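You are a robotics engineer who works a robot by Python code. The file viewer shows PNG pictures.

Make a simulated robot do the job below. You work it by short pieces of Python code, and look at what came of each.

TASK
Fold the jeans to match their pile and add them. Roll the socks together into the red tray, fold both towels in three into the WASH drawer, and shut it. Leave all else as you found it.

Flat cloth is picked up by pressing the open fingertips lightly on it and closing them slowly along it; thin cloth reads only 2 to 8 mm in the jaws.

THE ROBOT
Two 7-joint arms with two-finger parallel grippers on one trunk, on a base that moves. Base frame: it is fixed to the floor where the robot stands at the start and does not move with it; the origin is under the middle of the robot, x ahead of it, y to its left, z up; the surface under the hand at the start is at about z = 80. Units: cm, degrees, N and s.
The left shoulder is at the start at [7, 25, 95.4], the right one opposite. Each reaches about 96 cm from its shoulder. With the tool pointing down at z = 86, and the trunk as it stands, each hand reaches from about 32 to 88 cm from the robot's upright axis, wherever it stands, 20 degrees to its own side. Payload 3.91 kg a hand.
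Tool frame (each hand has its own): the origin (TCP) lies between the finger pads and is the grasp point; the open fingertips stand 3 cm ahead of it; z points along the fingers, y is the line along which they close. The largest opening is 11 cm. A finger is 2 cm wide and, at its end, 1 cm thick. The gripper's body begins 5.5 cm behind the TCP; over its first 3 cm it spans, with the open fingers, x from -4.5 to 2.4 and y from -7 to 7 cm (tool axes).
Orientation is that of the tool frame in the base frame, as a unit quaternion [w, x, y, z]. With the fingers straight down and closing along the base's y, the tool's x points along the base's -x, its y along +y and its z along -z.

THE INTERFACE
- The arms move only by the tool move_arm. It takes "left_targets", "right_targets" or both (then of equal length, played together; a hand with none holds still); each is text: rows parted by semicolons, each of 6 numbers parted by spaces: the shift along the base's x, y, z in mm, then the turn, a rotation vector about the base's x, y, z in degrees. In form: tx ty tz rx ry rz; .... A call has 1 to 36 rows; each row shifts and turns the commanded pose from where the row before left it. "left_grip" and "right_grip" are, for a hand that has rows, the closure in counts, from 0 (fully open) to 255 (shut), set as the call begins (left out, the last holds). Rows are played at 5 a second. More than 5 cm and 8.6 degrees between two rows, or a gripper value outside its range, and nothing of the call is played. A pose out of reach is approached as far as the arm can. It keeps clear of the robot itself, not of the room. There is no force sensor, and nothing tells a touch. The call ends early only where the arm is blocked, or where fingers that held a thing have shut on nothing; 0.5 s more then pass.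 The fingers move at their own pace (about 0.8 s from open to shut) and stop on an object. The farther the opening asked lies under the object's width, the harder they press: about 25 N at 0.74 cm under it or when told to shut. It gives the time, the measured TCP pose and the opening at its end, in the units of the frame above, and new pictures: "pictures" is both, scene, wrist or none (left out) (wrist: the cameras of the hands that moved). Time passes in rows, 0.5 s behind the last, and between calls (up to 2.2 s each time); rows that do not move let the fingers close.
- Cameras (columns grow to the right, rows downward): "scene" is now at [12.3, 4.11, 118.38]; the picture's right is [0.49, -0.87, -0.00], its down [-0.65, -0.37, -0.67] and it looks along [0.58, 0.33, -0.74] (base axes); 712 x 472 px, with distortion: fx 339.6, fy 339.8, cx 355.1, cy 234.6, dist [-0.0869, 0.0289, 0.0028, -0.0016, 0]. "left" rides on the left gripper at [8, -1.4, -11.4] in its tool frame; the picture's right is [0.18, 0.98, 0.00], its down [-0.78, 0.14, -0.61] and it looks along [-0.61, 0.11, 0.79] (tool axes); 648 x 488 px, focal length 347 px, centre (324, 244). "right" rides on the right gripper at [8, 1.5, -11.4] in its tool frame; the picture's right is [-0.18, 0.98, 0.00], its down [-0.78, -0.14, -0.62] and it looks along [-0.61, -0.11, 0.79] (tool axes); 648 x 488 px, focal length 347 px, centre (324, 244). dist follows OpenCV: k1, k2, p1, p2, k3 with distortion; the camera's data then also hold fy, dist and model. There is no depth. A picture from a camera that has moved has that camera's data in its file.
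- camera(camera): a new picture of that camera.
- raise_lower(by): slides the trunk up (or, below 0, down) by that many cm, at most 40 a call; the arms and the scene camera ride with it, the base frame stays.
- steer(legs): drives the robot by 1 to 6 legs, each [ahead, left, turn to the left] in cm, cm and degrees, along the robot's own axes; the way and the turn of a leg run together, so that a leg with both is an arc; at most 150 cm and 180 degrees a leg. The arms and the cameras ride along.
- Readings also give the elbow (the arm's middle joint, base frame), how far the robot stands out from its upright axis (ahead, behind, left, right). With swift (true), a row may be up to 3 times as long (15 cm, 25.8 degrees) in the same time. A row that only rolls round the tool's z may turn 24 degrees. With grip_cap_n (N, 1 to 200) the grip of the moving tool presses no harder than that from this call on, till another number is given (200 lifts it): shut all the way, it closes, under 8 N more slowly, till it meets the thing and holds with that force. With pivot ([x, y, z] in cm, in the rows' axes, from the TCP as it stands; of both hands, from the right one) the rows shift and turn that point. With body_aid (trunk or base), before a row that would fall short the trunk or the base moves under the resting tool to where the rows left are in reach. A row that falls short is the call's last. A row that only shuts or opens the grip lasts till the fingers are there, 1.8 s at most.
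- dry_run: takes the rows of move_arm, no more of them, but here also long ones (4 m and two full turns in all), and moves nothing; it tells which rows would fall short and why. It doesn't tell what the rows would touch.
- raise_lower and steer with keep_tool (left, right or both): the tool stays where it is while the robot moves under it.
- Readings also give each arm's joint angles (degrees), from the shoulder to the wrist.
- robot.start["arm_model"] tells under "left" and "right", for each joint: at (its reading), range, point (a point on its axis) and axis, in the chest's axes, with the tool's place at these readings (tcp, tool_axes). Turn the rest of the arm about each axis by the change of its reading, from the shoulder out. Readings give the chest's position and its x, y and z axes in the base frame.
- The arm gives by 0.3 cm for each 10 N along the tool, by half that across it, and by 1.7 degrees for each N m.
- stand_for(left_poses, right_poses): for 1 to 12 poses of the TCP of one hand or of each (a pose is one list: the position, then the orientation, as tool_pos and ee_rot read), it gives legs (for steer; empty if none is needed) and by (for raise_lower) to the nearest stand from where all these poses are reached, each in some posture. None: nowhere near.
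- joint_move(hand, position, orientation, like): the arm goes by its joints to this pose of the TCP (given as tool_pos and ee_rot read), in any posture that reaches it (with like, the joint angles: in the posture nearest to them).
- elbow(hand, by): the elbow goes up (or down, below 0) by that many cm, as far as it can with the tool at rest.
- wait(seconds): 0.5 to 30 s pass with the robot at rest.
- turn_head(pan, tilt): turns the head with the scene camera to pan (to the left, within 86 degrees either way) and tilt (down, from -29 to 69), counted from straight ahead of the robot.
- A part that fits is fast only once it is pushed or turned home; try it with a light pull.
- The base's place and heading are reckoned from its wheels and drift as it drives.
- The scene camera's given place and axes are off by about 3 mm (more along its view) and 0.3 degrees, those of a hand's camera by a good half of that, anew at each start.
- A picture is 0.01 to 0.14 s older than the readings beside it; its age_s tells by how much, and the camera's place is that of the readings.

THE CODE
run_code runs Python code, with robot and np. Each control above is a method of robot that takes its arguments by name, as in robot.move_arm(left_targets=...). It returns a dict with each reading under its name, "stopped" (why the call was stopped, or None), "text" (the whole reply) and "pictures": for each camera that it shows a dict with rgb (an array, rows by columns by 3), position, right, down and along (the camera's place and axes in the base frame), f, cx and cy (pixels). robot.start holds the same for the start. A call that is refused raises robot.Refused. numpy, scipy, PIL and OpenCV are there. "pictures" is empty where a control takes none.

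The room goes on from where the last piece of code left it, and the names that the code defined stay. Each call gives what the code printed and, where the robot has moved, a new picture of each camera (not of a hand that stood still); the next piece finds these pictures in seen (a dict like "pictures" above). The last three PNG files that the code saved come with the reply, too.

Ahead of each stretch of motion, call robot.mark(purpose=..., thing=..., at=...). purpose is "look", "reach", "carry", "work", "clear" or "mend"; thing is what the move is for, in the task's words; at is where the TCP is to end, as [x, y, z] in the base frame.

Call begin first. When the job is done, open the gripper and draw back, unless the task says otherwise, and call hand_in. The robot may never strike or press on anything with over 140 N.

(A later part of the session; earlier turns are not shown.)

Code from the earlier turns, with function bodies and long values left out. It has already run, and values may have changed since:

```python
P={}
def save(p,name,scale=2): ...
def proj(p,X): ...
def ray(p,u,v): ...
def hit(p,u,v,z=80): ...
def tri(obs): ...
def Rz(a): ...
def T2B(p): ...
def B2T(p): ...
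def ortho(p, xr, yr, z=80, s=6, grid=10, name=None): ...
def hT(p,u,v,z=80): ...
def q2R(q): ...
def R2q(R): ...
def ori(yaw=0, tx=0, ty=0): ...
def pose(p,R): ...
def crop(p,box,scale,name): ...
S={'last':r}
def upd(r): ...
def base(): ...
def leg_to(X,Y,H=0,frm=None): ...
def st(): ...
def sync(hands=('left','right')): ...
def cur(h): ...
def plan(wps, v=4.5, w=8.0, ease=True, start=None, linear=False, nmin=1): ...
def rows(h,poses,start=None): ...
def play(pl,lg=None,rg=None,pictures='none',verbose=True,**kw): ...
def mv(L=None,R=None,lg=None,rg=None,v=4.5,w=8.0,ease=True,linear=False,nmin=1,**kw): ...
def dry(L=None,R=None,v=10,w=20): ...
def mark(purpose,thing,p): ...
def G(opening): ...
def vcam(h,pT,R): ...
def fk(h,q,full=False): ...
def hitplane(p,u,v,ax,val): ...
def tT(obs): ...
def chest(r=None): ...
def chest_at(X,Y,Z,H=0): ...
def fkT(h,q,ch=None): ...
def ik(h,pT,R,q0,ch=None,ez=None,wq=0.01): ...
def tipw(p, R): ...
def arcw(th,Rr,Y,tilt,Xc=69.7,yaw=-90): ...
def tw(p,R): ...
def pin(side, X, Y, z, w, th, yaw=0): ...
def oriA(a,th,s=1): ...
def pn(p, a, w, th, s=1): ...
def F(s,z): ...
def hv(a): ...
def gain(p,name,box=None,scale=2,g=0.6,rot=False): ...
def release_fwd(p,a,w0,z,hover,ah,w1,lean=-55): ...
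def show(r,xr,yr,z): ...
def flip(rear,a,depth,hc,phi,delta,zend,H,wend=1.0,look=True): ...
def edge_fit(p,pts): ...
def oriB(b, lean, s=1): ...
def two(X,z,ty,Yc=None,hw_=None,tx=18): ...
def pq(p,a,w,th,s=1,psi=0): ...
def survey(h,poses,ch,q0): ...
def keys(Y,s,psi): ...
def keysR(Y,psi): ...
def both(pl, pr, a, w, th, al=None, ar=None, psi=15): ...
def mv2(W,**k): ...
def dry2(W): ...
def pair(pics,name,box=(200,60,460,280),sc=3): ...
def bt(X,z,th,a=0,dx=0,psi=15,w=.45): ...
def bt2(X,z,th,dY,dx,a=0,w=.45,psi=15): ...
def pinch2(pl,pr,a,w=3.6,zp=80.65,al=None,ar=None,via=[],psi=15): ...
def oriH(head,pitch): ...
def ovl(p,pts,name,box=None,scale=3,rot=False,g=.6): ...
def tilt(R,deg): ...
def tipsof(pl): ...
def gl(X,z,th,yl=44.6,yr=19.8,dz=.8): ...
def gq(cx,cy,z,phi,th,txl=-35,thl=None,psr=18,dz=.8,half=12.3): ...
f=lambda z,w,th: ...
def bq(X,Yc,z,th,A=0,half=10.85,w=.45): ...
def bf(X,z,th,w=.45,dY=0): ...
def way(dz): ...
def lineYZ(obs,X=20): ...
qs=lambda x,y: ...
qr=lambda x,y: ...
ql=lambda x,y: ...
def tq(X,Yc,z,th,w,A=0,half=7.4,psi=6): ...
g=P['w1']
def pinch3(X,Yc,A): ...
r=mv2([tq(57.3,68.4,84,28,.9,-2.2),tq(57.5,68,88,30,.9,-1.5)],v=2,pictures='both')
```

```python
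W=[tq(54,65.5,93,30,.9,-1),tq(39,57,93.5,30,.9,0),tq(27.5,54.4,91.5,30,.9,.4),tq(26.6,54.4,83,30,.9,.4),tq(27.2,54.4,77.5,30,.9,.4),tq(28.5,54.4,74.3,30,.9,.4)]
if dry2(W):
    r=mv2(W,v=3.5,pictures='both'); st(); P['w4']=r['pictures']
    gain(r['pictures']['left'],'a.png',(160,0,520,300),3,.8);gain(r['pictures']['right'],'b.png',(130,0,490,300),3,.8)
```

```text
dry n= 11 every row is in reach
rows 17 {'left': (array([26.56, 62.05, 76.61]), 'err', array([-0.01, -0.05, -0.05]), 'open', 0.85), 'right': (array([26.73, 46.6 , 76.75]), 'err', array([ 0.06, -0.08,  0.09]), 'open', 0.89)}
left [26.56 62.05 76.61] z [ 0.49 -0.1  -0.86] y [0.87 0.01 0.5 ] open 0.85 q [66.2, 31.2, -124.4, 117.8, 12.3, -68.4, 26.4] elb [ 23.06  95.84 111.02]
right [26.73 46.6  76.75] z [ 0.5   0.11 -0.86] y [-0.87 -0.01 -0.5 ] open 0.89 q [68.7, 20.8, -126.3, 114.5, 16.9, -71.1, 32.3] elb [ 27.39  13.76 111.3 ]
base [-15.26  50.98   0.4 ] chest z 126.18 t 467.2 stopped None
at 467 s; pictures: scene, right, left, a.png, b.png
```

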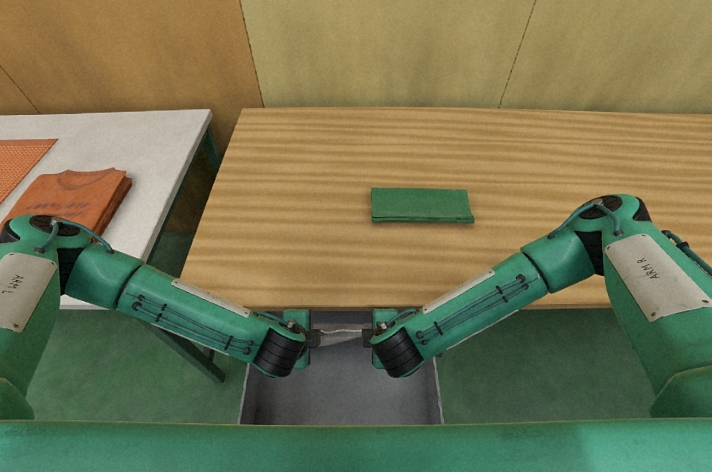

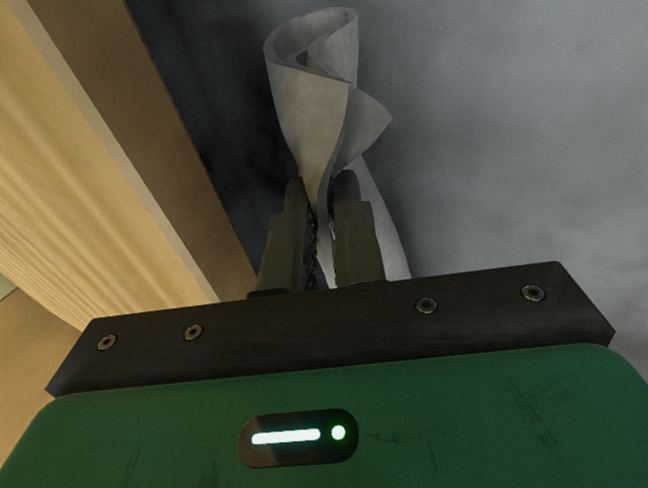

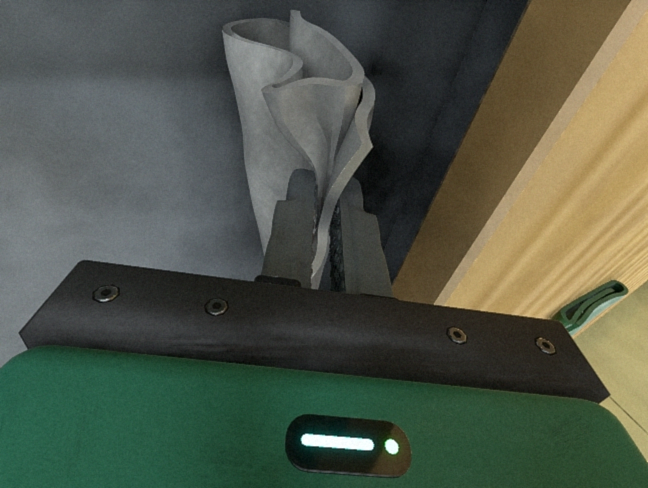

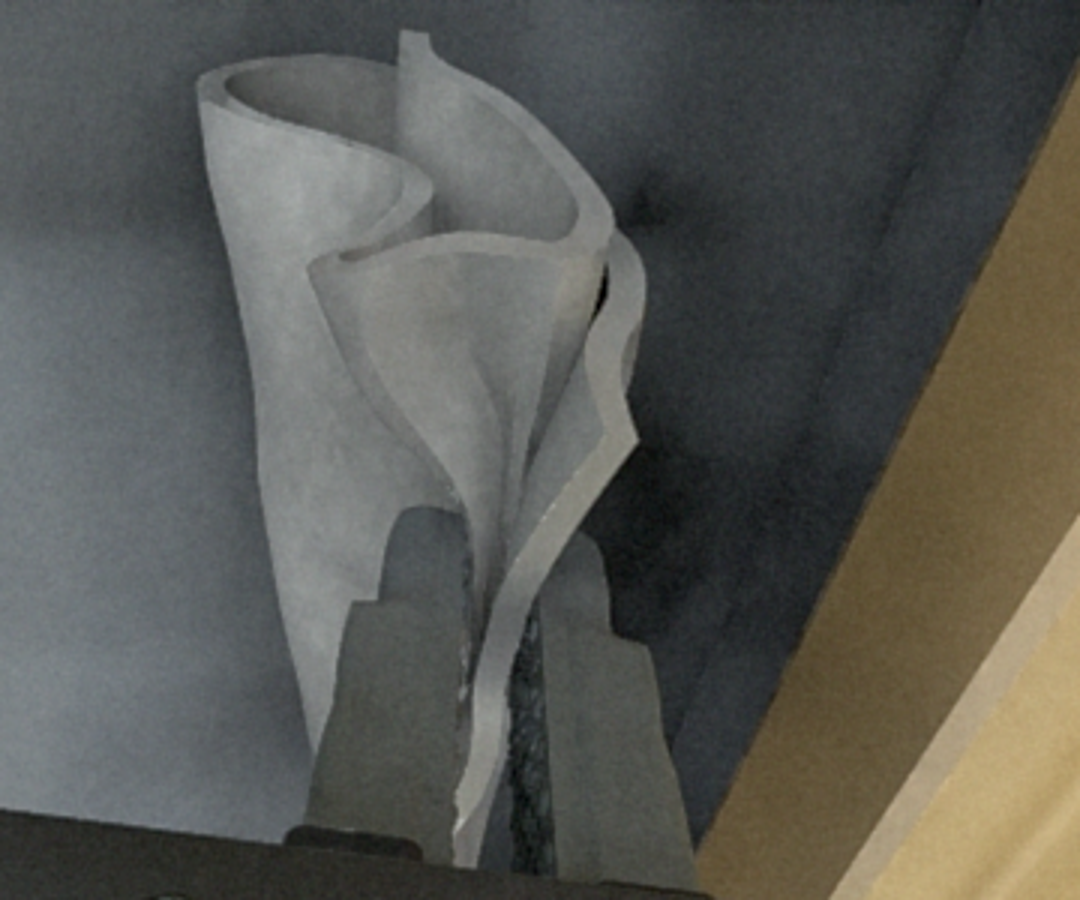

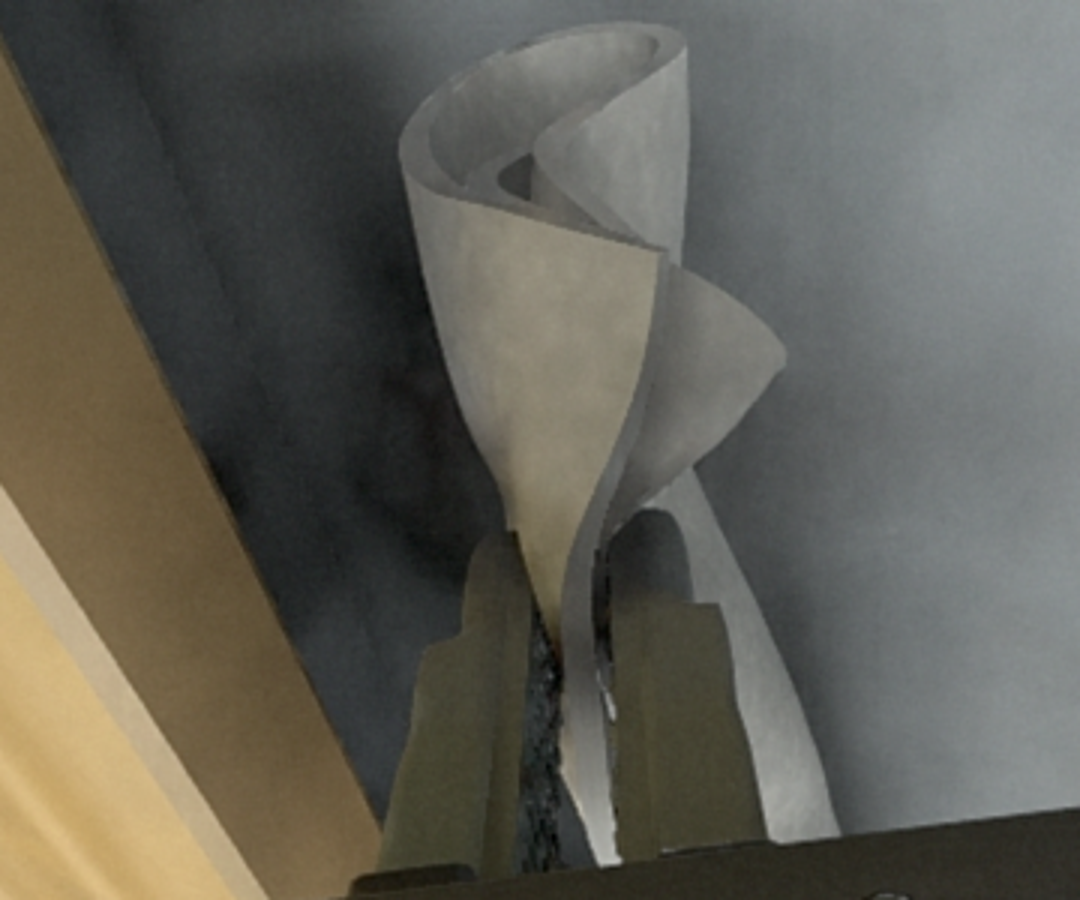

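```python
W=[tq(27.3,54.4,72.6,30,.9,.4),tq(24.5,54.4,70.9,30,.9,.4),tq(22,54.4,69.3,30,.9,.4)]
r=mv2(W,v=1.8,pictures='both'); P['w5']=r['pictures']
gain(r['pictures']['left'],'a.png',(160,0,560,300),3,.6);gain(r['pictures']['right'],'b.png',(90,0,490,300),3,.6)
```

```text
rows 6 {'left': (array([20.07, 61.99, 71.69]), 'err', array([ 0.01, -0.11,  0.03]), 'open', 0.85), 'right': (array([20.2 , 46.58, 71.75]), 'err', array([ 0.03, -0.1 ,  0.09]), 'open', 0.89)}
at 470 s; pictures: scene, right, left, a.png, b.png
```

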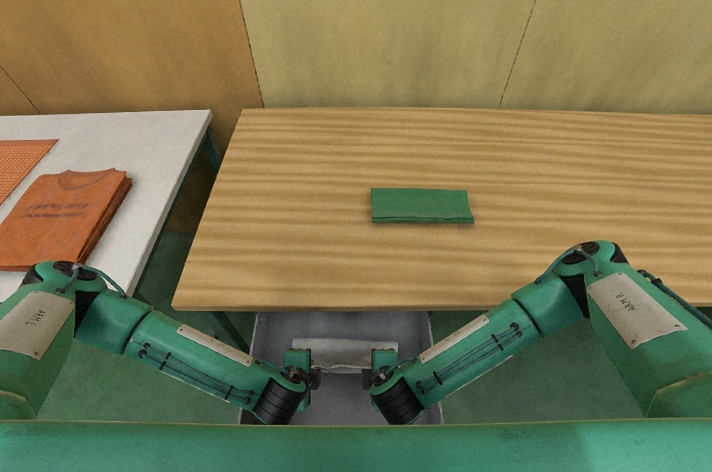

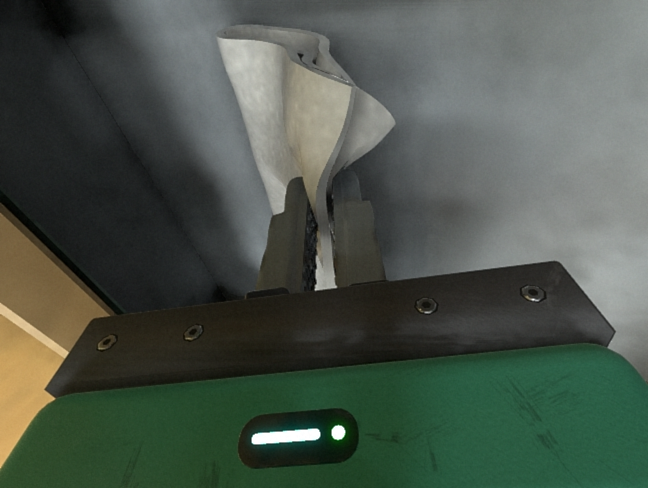

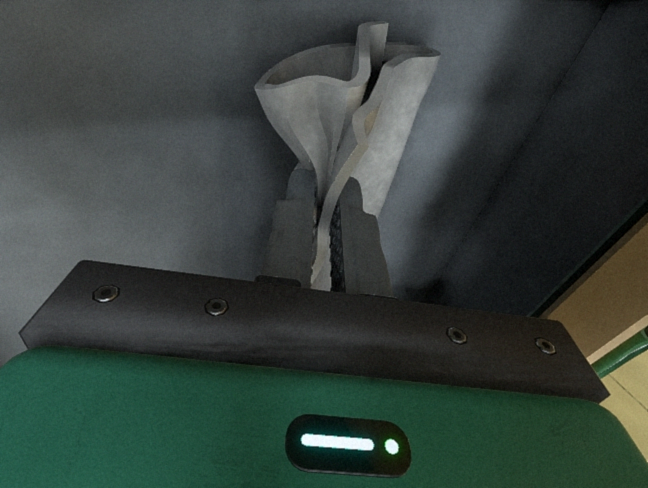

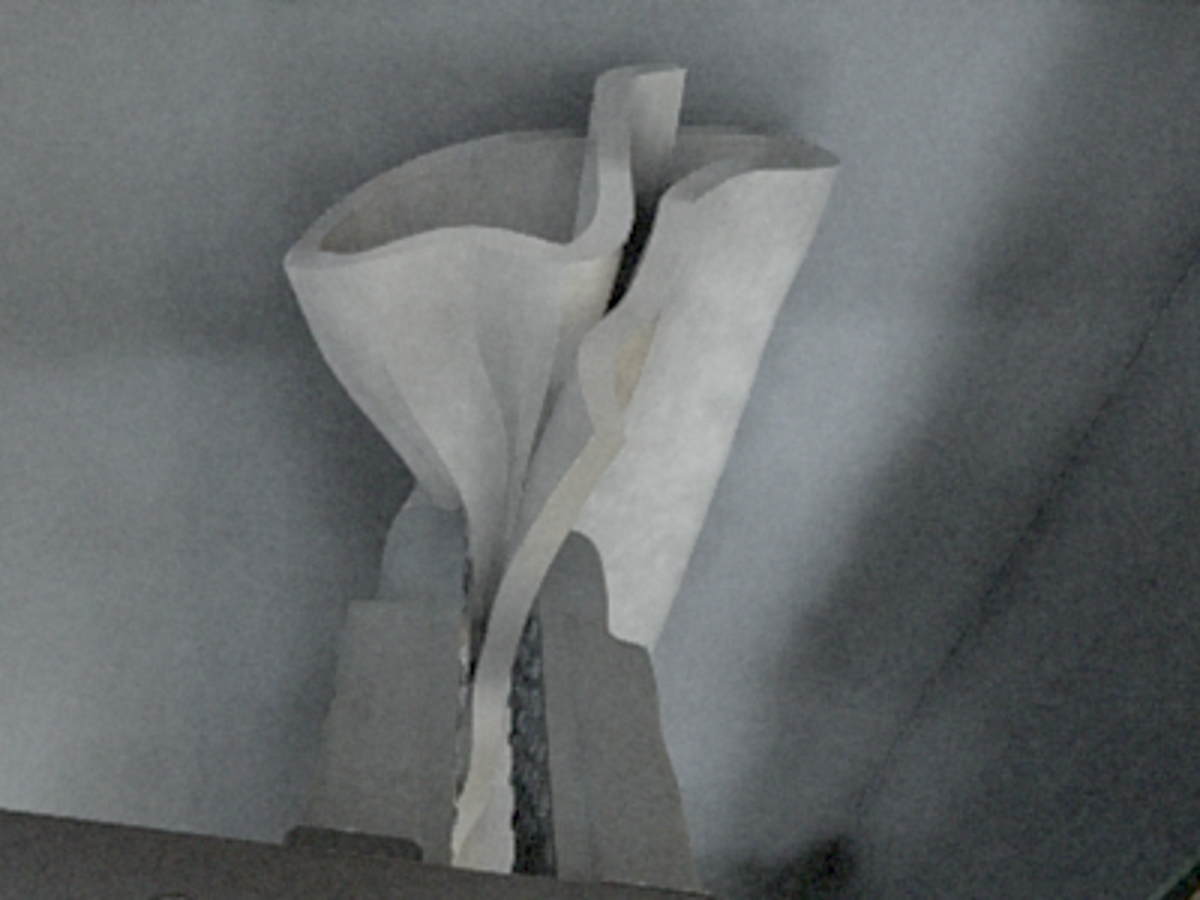

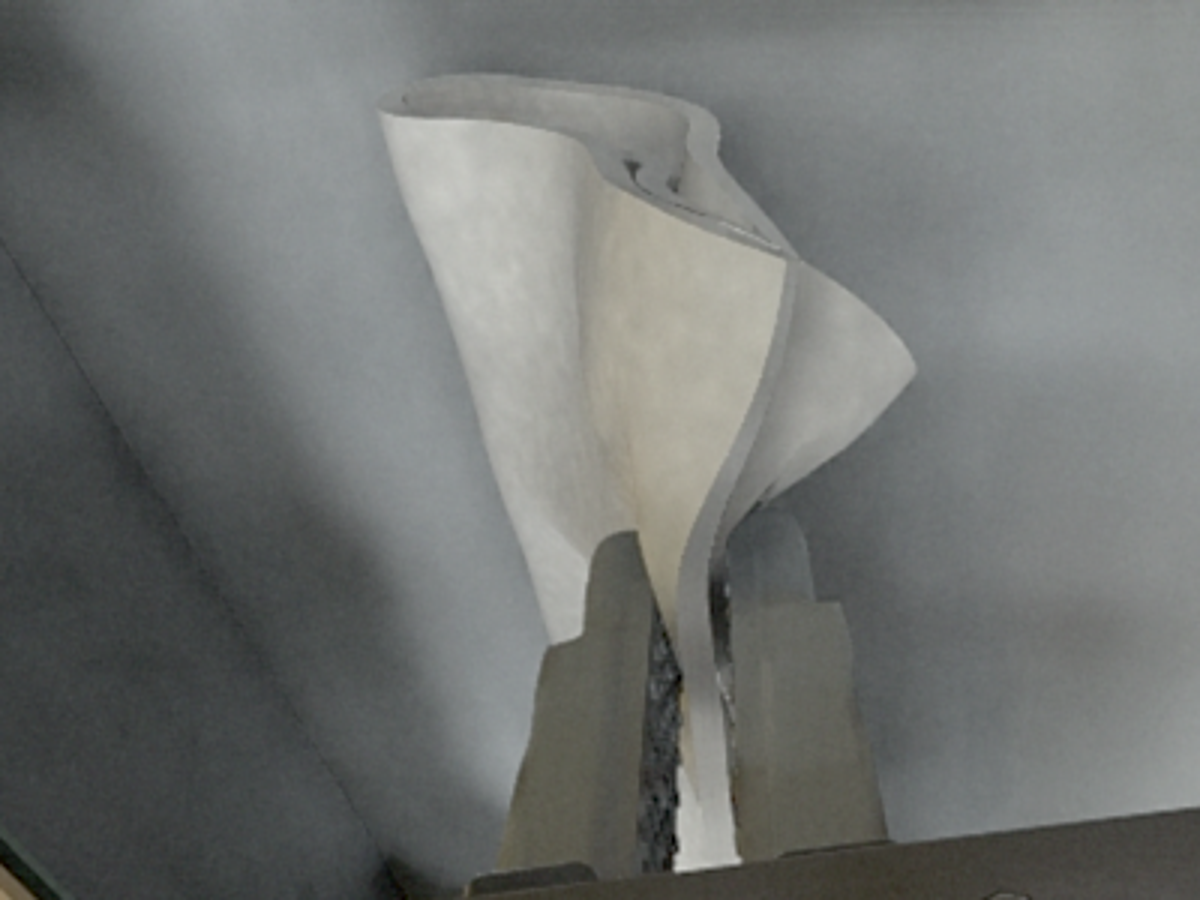

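```python
g=P['w5']
print(hT(g['left'],440,55,65.3),hT(g['right'],217,38,65.3),hT(g['scene'],345,339,66),hT(g['left'],388,23,64.6))
print([hT(g['left'],u,v,64.3) for u,v in [(560,70),(440,270)]],[hT(g['right'],u,v,64.3) for u,v in [(100,95),(215,280)]])
gain(g['right'],'b.png',(205,10,405,150),6,.6); gain(P['w3']['right'],'a.png',(250,0,400,120),8,.9)
```

```text
[30.04 66.66 65.3 ] [29.18 41.36 65.3 ] [29.15 54.   66.  ] [26.44 67.76 64.6 ]
[array([44.77, 65.74, 64.3 ]), array([45.61, 41.78, 64.3 ])] [array([45.65, 45.34, 64.3 ]), array([45.67, 69.71, 64.3 ])]
at 470 s; pictures: b.png, a.png
```

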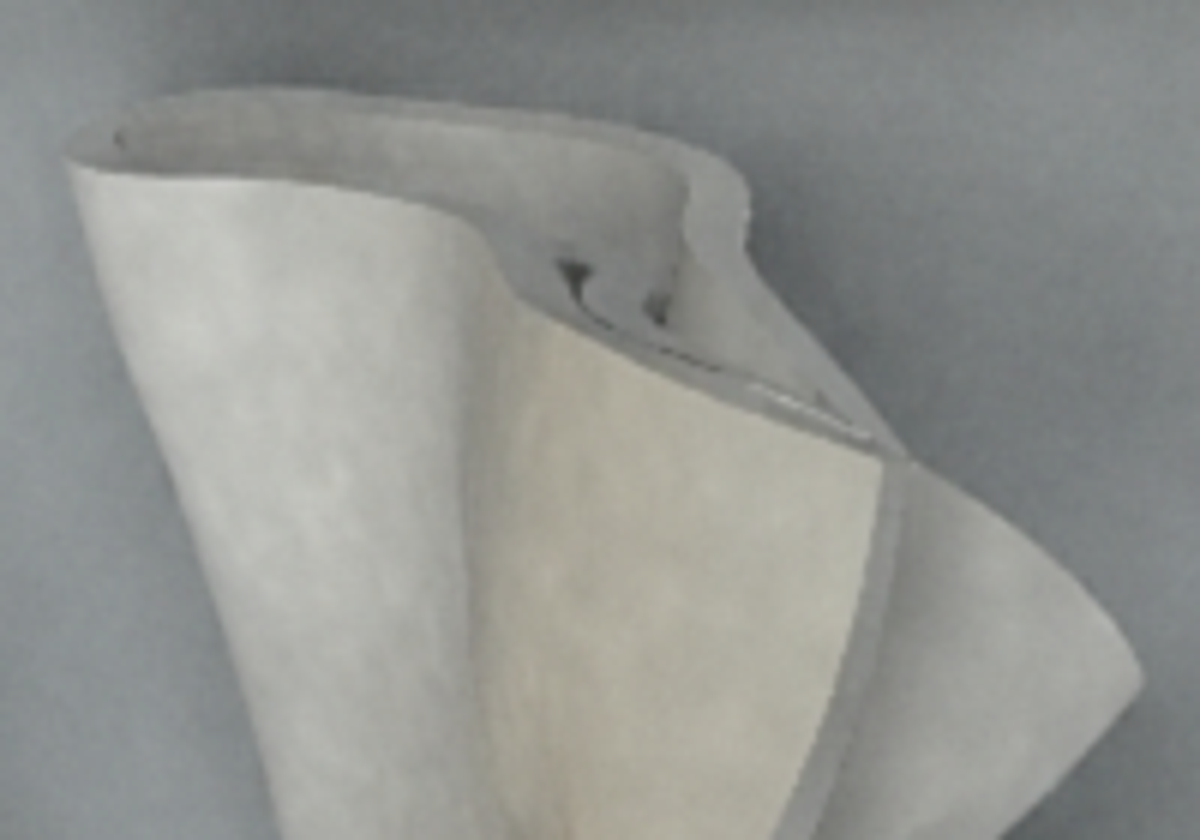

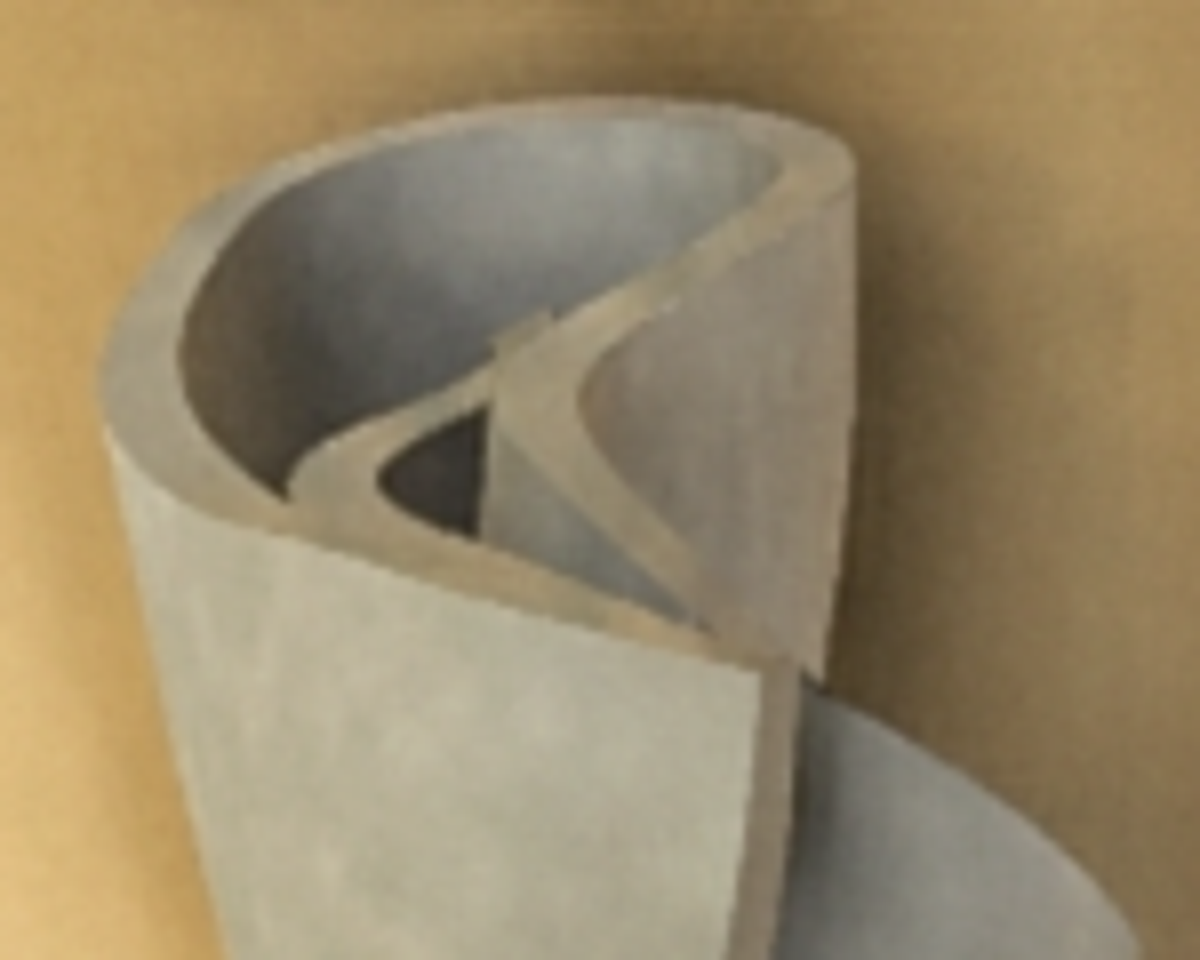

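```python
r=mv2([tq(21.2,54.4,67.6,30,.9,.4),tq(20.8,54.4,66.2,30,.9,.4)],v=1.3,pictures='wrist'); P['w6']=r['pictures']
mark('clear','white towel',tq(17,54.4,68,25,2.6)[0][0])
r=mv2([tq(20.8,54.4,66.3,24,2.6,.4)],lg=G(2.6),rg=G(2.6),nmin=3,ease=False,pictures='both'); P['w7']=r['pictures']
gain(r['pictures']['left'],'a.png',(160,0,560,300),3,.6);gain(r['pictures']['right'],'b.png',(90,0,490,300),3,.6)
```

```text
rows 4 {'left': (array([18.87, 62.  , 68.55]), 'err', array([ 0.  , -0.1 , -0.01]), 'open', 0.85), 'right': (array([19.01, 46.54, 68.62]), 'err', array([ 0.04, -0.14,  0.06]), 'open', 0.89)}
rows 3 {'left': (array([18.44, 62.05, 68.53]), 'err', array([ 0.09, -0.05,  0.03]), 'open', 2.55), 'right': (array([18.54, 46.57, 68.63]), 'err', array([ 0.09, -0.1 ,  0.13]), 'open', 2.59)}
at 472 s; pictures: scene, right, left, a.png, b.png
```

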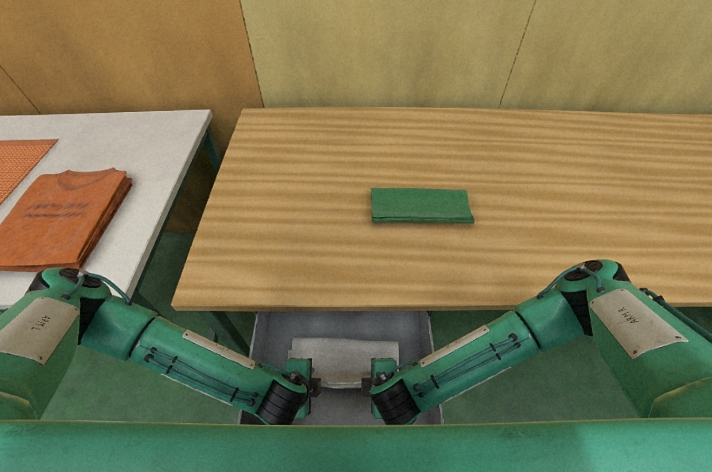

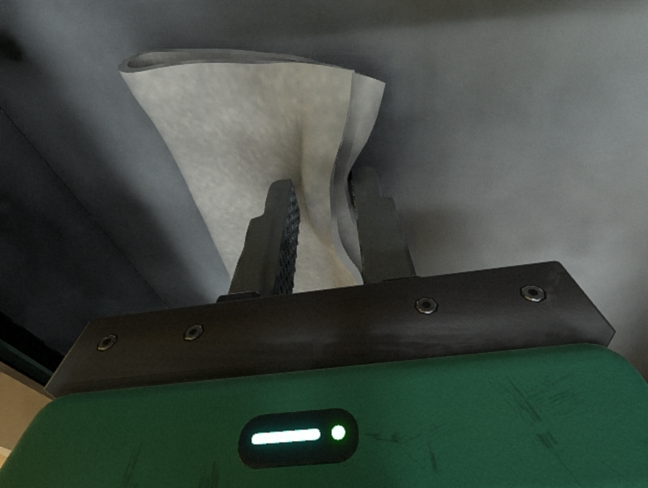

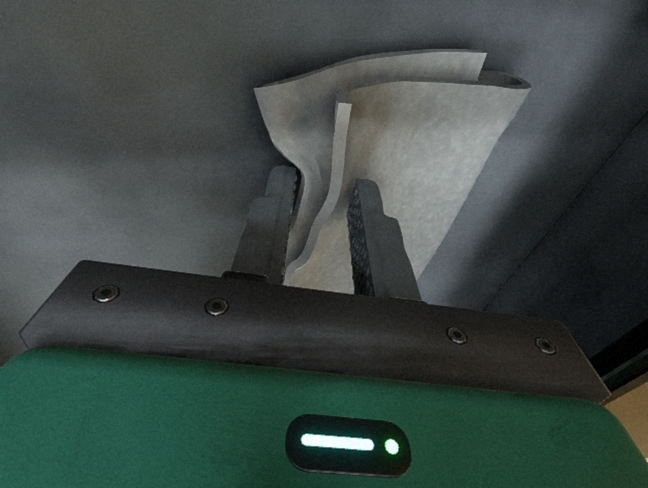

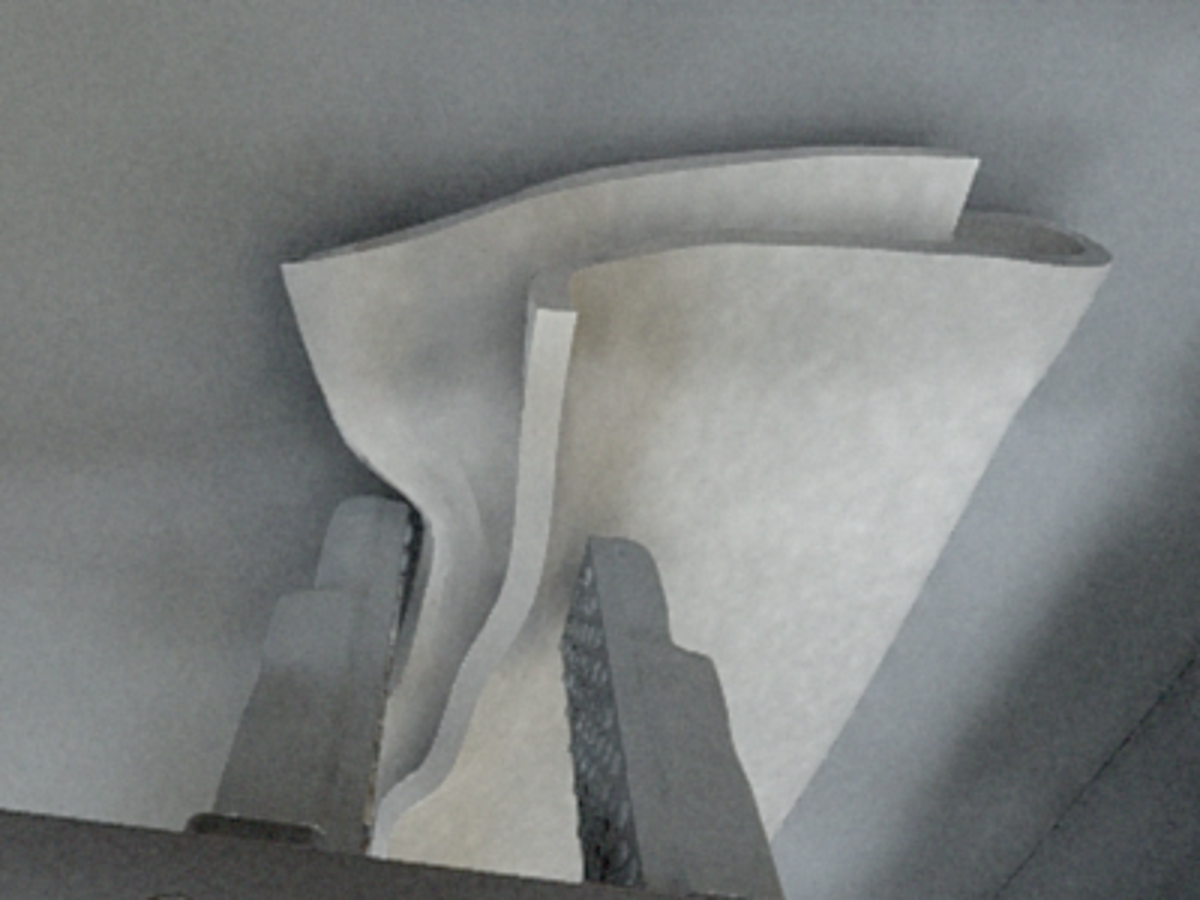

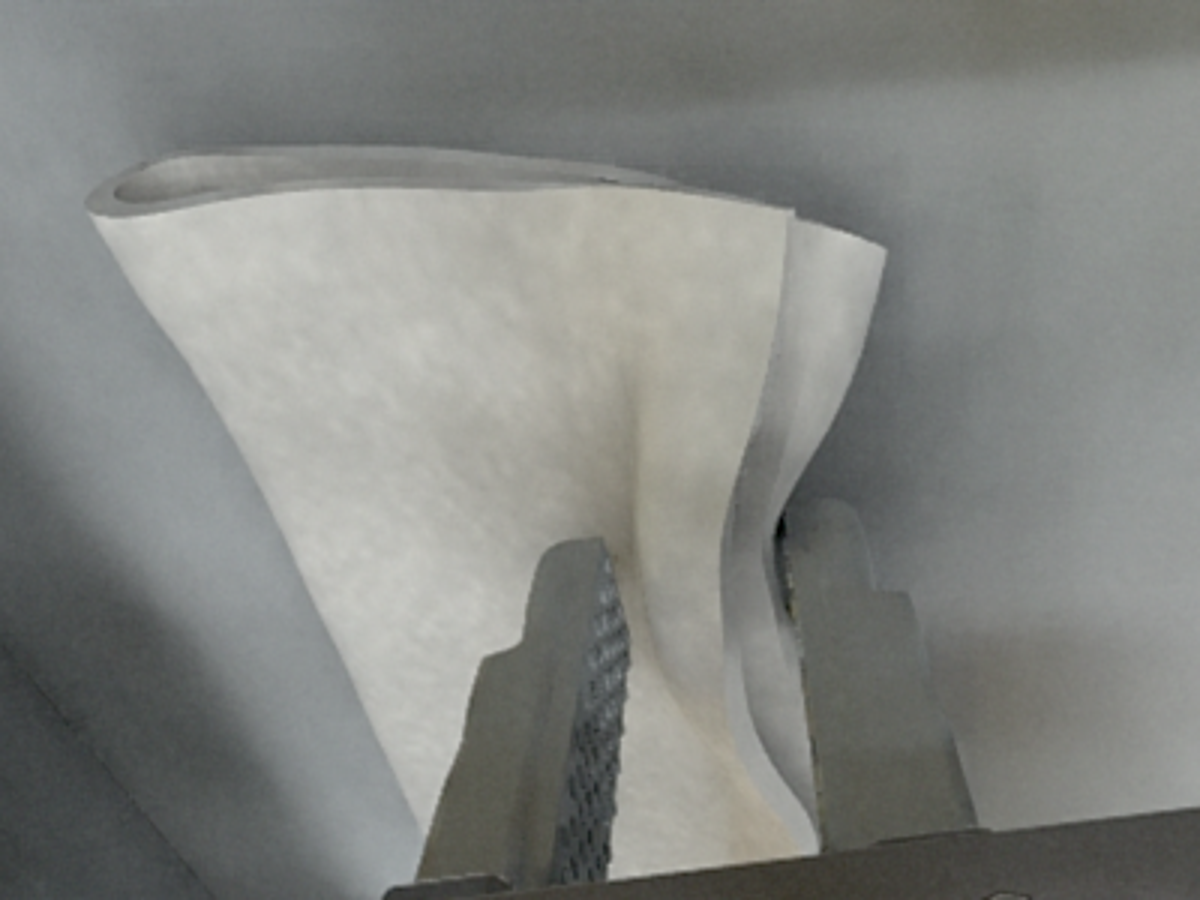

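```python
r=mv2([tq(18,54.4,66.6,19,2.6,.4),tq(14.8,54.4,66.6,12,2.6,.4)],v=1.8,pictures='both'); P['w8']=r['pictures']
gain(r['pictures']['left'],'a.png',(230,0,648,300),3,.6);gain(r['pictures']['right'],'b.png',(0,0,420,300),3,.6); gain(r['pictures']['scene'],'c.png',(240,300,450,430),6,.6)
```

```text
rows 5 {'left': (array([12.84, 62.01, 69.32]), 'err', array([-0.02, -0.09,  0.07]), 'open', 2.55), 'right': (array([13.01, 46.61, 69.34]), 'err', array([ 0.05, -0.07,  0.09]), 'open', 2.59)}
at 473 s; pictures: scene, right, left, a.png, b.png, c.png
```

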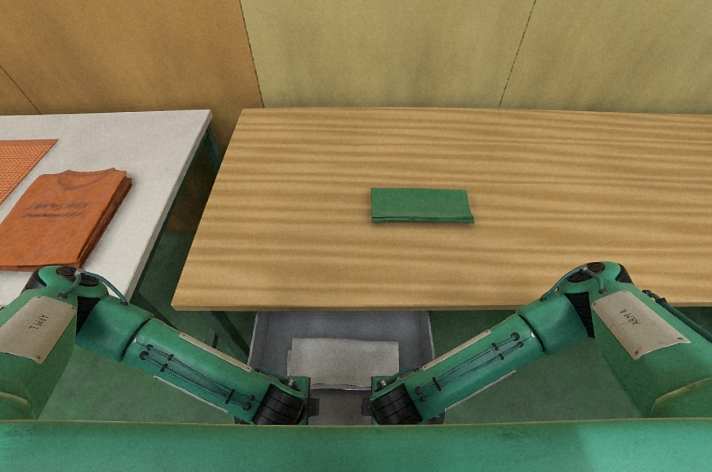

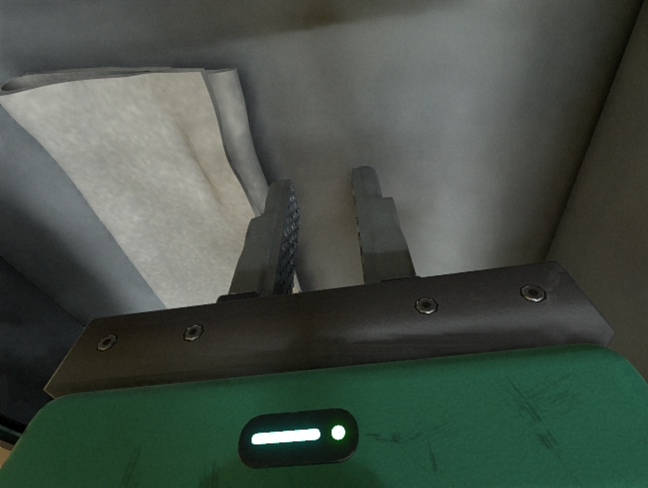

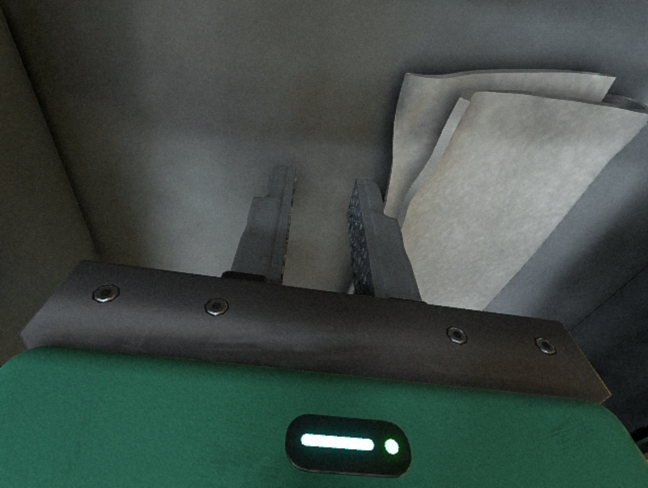

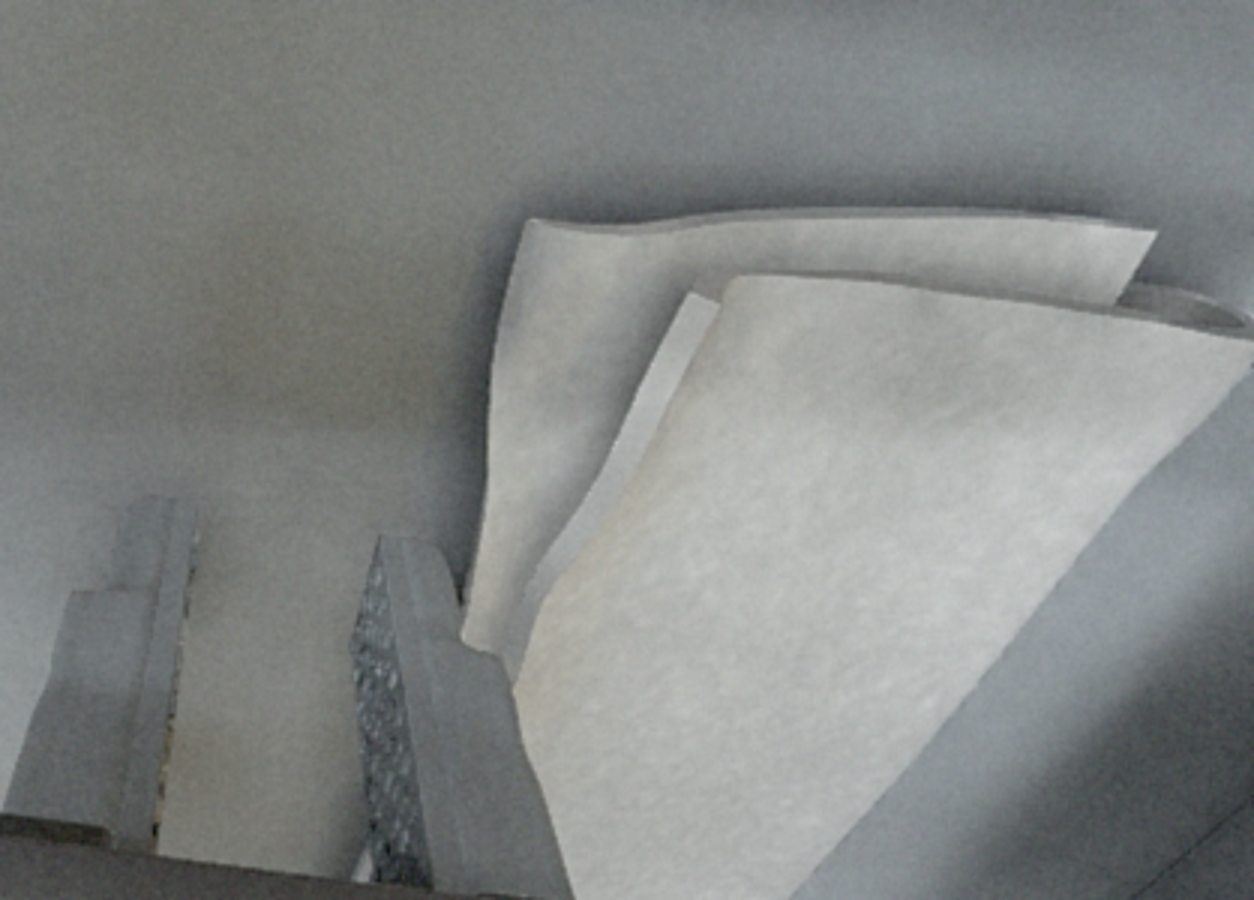

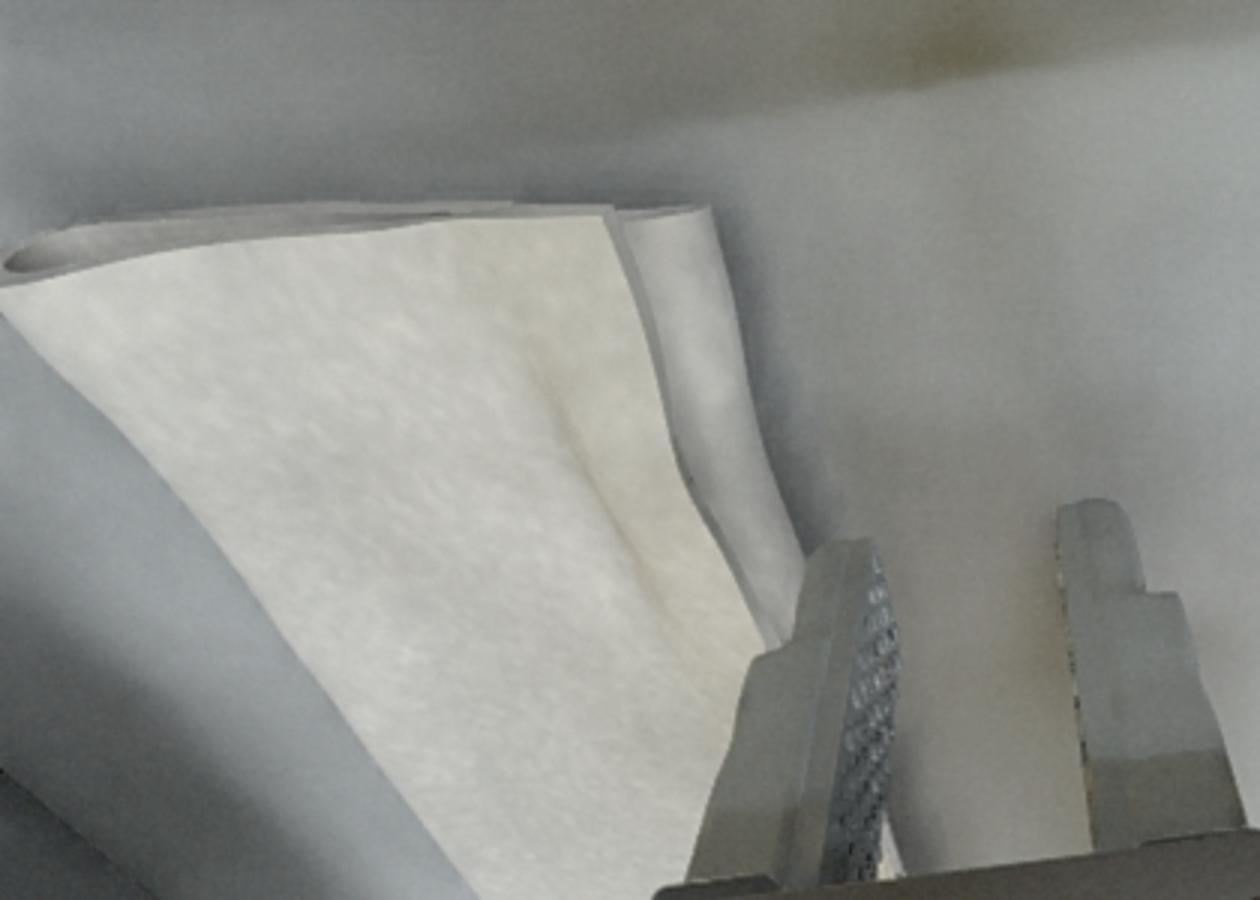

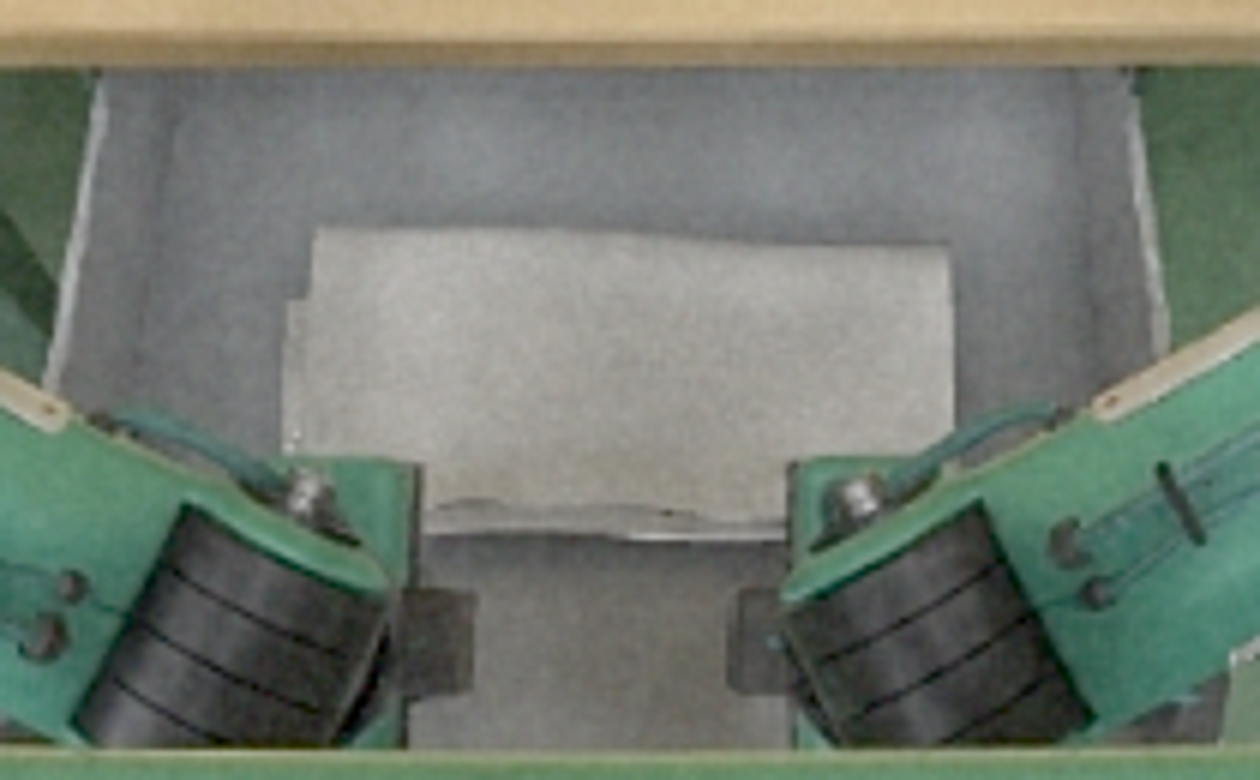

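```python
g=P['w8']; s=g['scene']
print('far',[hT(s,u,v,65.5) for u,v in [(292.5,337.7),(345,338.3),(398,340.5)]]); print('near',[hT(s,u,v,65.1) for u,v in [(312,389),(345,389.3),(370,389.8)]])
print('L: nose',[hT(g['left'],u,v,65.1) for u,v in [(406,73),(392,150),(385,205)]],'flap',hT(g['left'],461,98,65.8),hT(g['left'],410,195,65.8),'inner',hT(g['left'],615,77,64.9))
print('R: nose',[hT(g['right'],u,v,65.1) for u,v in [(237,69),(254,150),(298,285)]],'flap',hT(g['right'],203,70,65.8),hT(g['right'],255,213,65.8))
print('front wall',hT(g['right'],600,140,64.3),hT(g['right'],548,255,64.3),hT(g['left'],45,115,64.3),hT(g['left'],95,255,64.3))
gain(g['left'],'a.png',(380,60,520,220),7,.8)
```

```text
far [array([29.42, 67.29, 65.5 ]), array([29.46, 54.02, 65.5 ]), array([28.99, 40.69, 65.5 ])]
near [array([17.26, 61.37, 65.1 ]), array([17.31, 53.68, 65.1 ]), array([17.25, 47.87, 65.1 ])]
L: nose [array([16.29, 66.94, 65.1 ]), array([16.87, 63.42, 65.1 ]), array([17.62, 60.03, 65.1 ])] flap [18.8  66.47 65.8 ] [18.41 61.29 65.8 ] inner [27.02 67.99 64.9 ]
R: nose [array([16.69, 41.59, 65.1 ]), array([17.19, 45.31, 65.1 ]), array([17.43, 55.94, 65.1 ])] flap [17.79 41.26 65.8 ] [18.04 48.73 65.8 ]
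front wall [ 2.16 46.26 64.3 ] [ 2.38 53.24 64.3 ] [ 2.22 63.37 64.3 ] [ 2.07 55.34 64.3 ]
at 473 s; pictures: a.png
```

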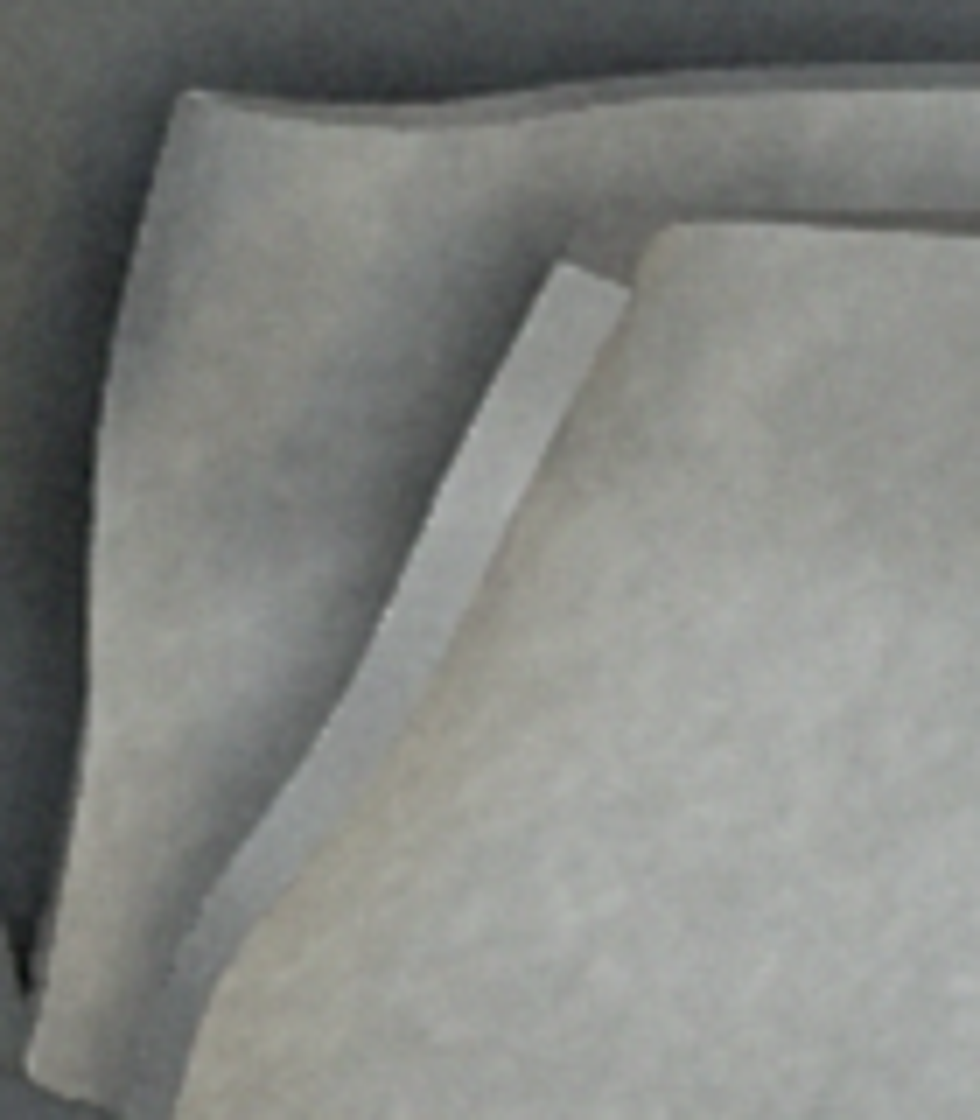

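```python
mark('work','white towel',tq(23,54.4,64.8,2,2.6)[0][0])
mv2([tq(14.9,54.4,65.2,5,2.6,.4),tq(15.9,54.4,64.85,2,2.6,.4),tq(23,54.4,64.85,2,2.6,.4)],v=1.3)
mark('clear','white towel',tq(22,54.4,76,8,2.6)[0][0])
r=mv2([tq(22,54.4,66,4,2.6,.4),tq(21.5,54.4,74,8,2.6,.4)],v=3,pictures='both'); P['w9']=r['pictures']
gain(r['pictures']['left'],'a.png',(230,0,648,300),3,.6);gain(r['pictures']['right'],'b.png',(0,0,420,300),3,.6); gain(r['pictures']['scene'],'c.png',(240,300,450,430),6,.6)
```

```text
rows 9 {'left': (array([21.52, 61.99, 67.83]), 'err', array([-0.02, -0.11,  0.04]), 'open', 2.55), 'right': (array([21.75, 46.57, 67.93]), 'err', array([ 0.1 , -0.11,  0.14]), 'open', 2.59)}
rows 5 {'left': (array([19.82, 62.01, 76.84]), 'err', array([ 0.07, -0.09,  0.07]), 'open', 2.55), 'right': (array([19.96, 46.54, 76.92]), 'err', array([ 0.11, -0.13,  0.15]), 'open', 2.59)}
at 477 s; pictures: scene, right, left, a.png, b.png, c.png
```

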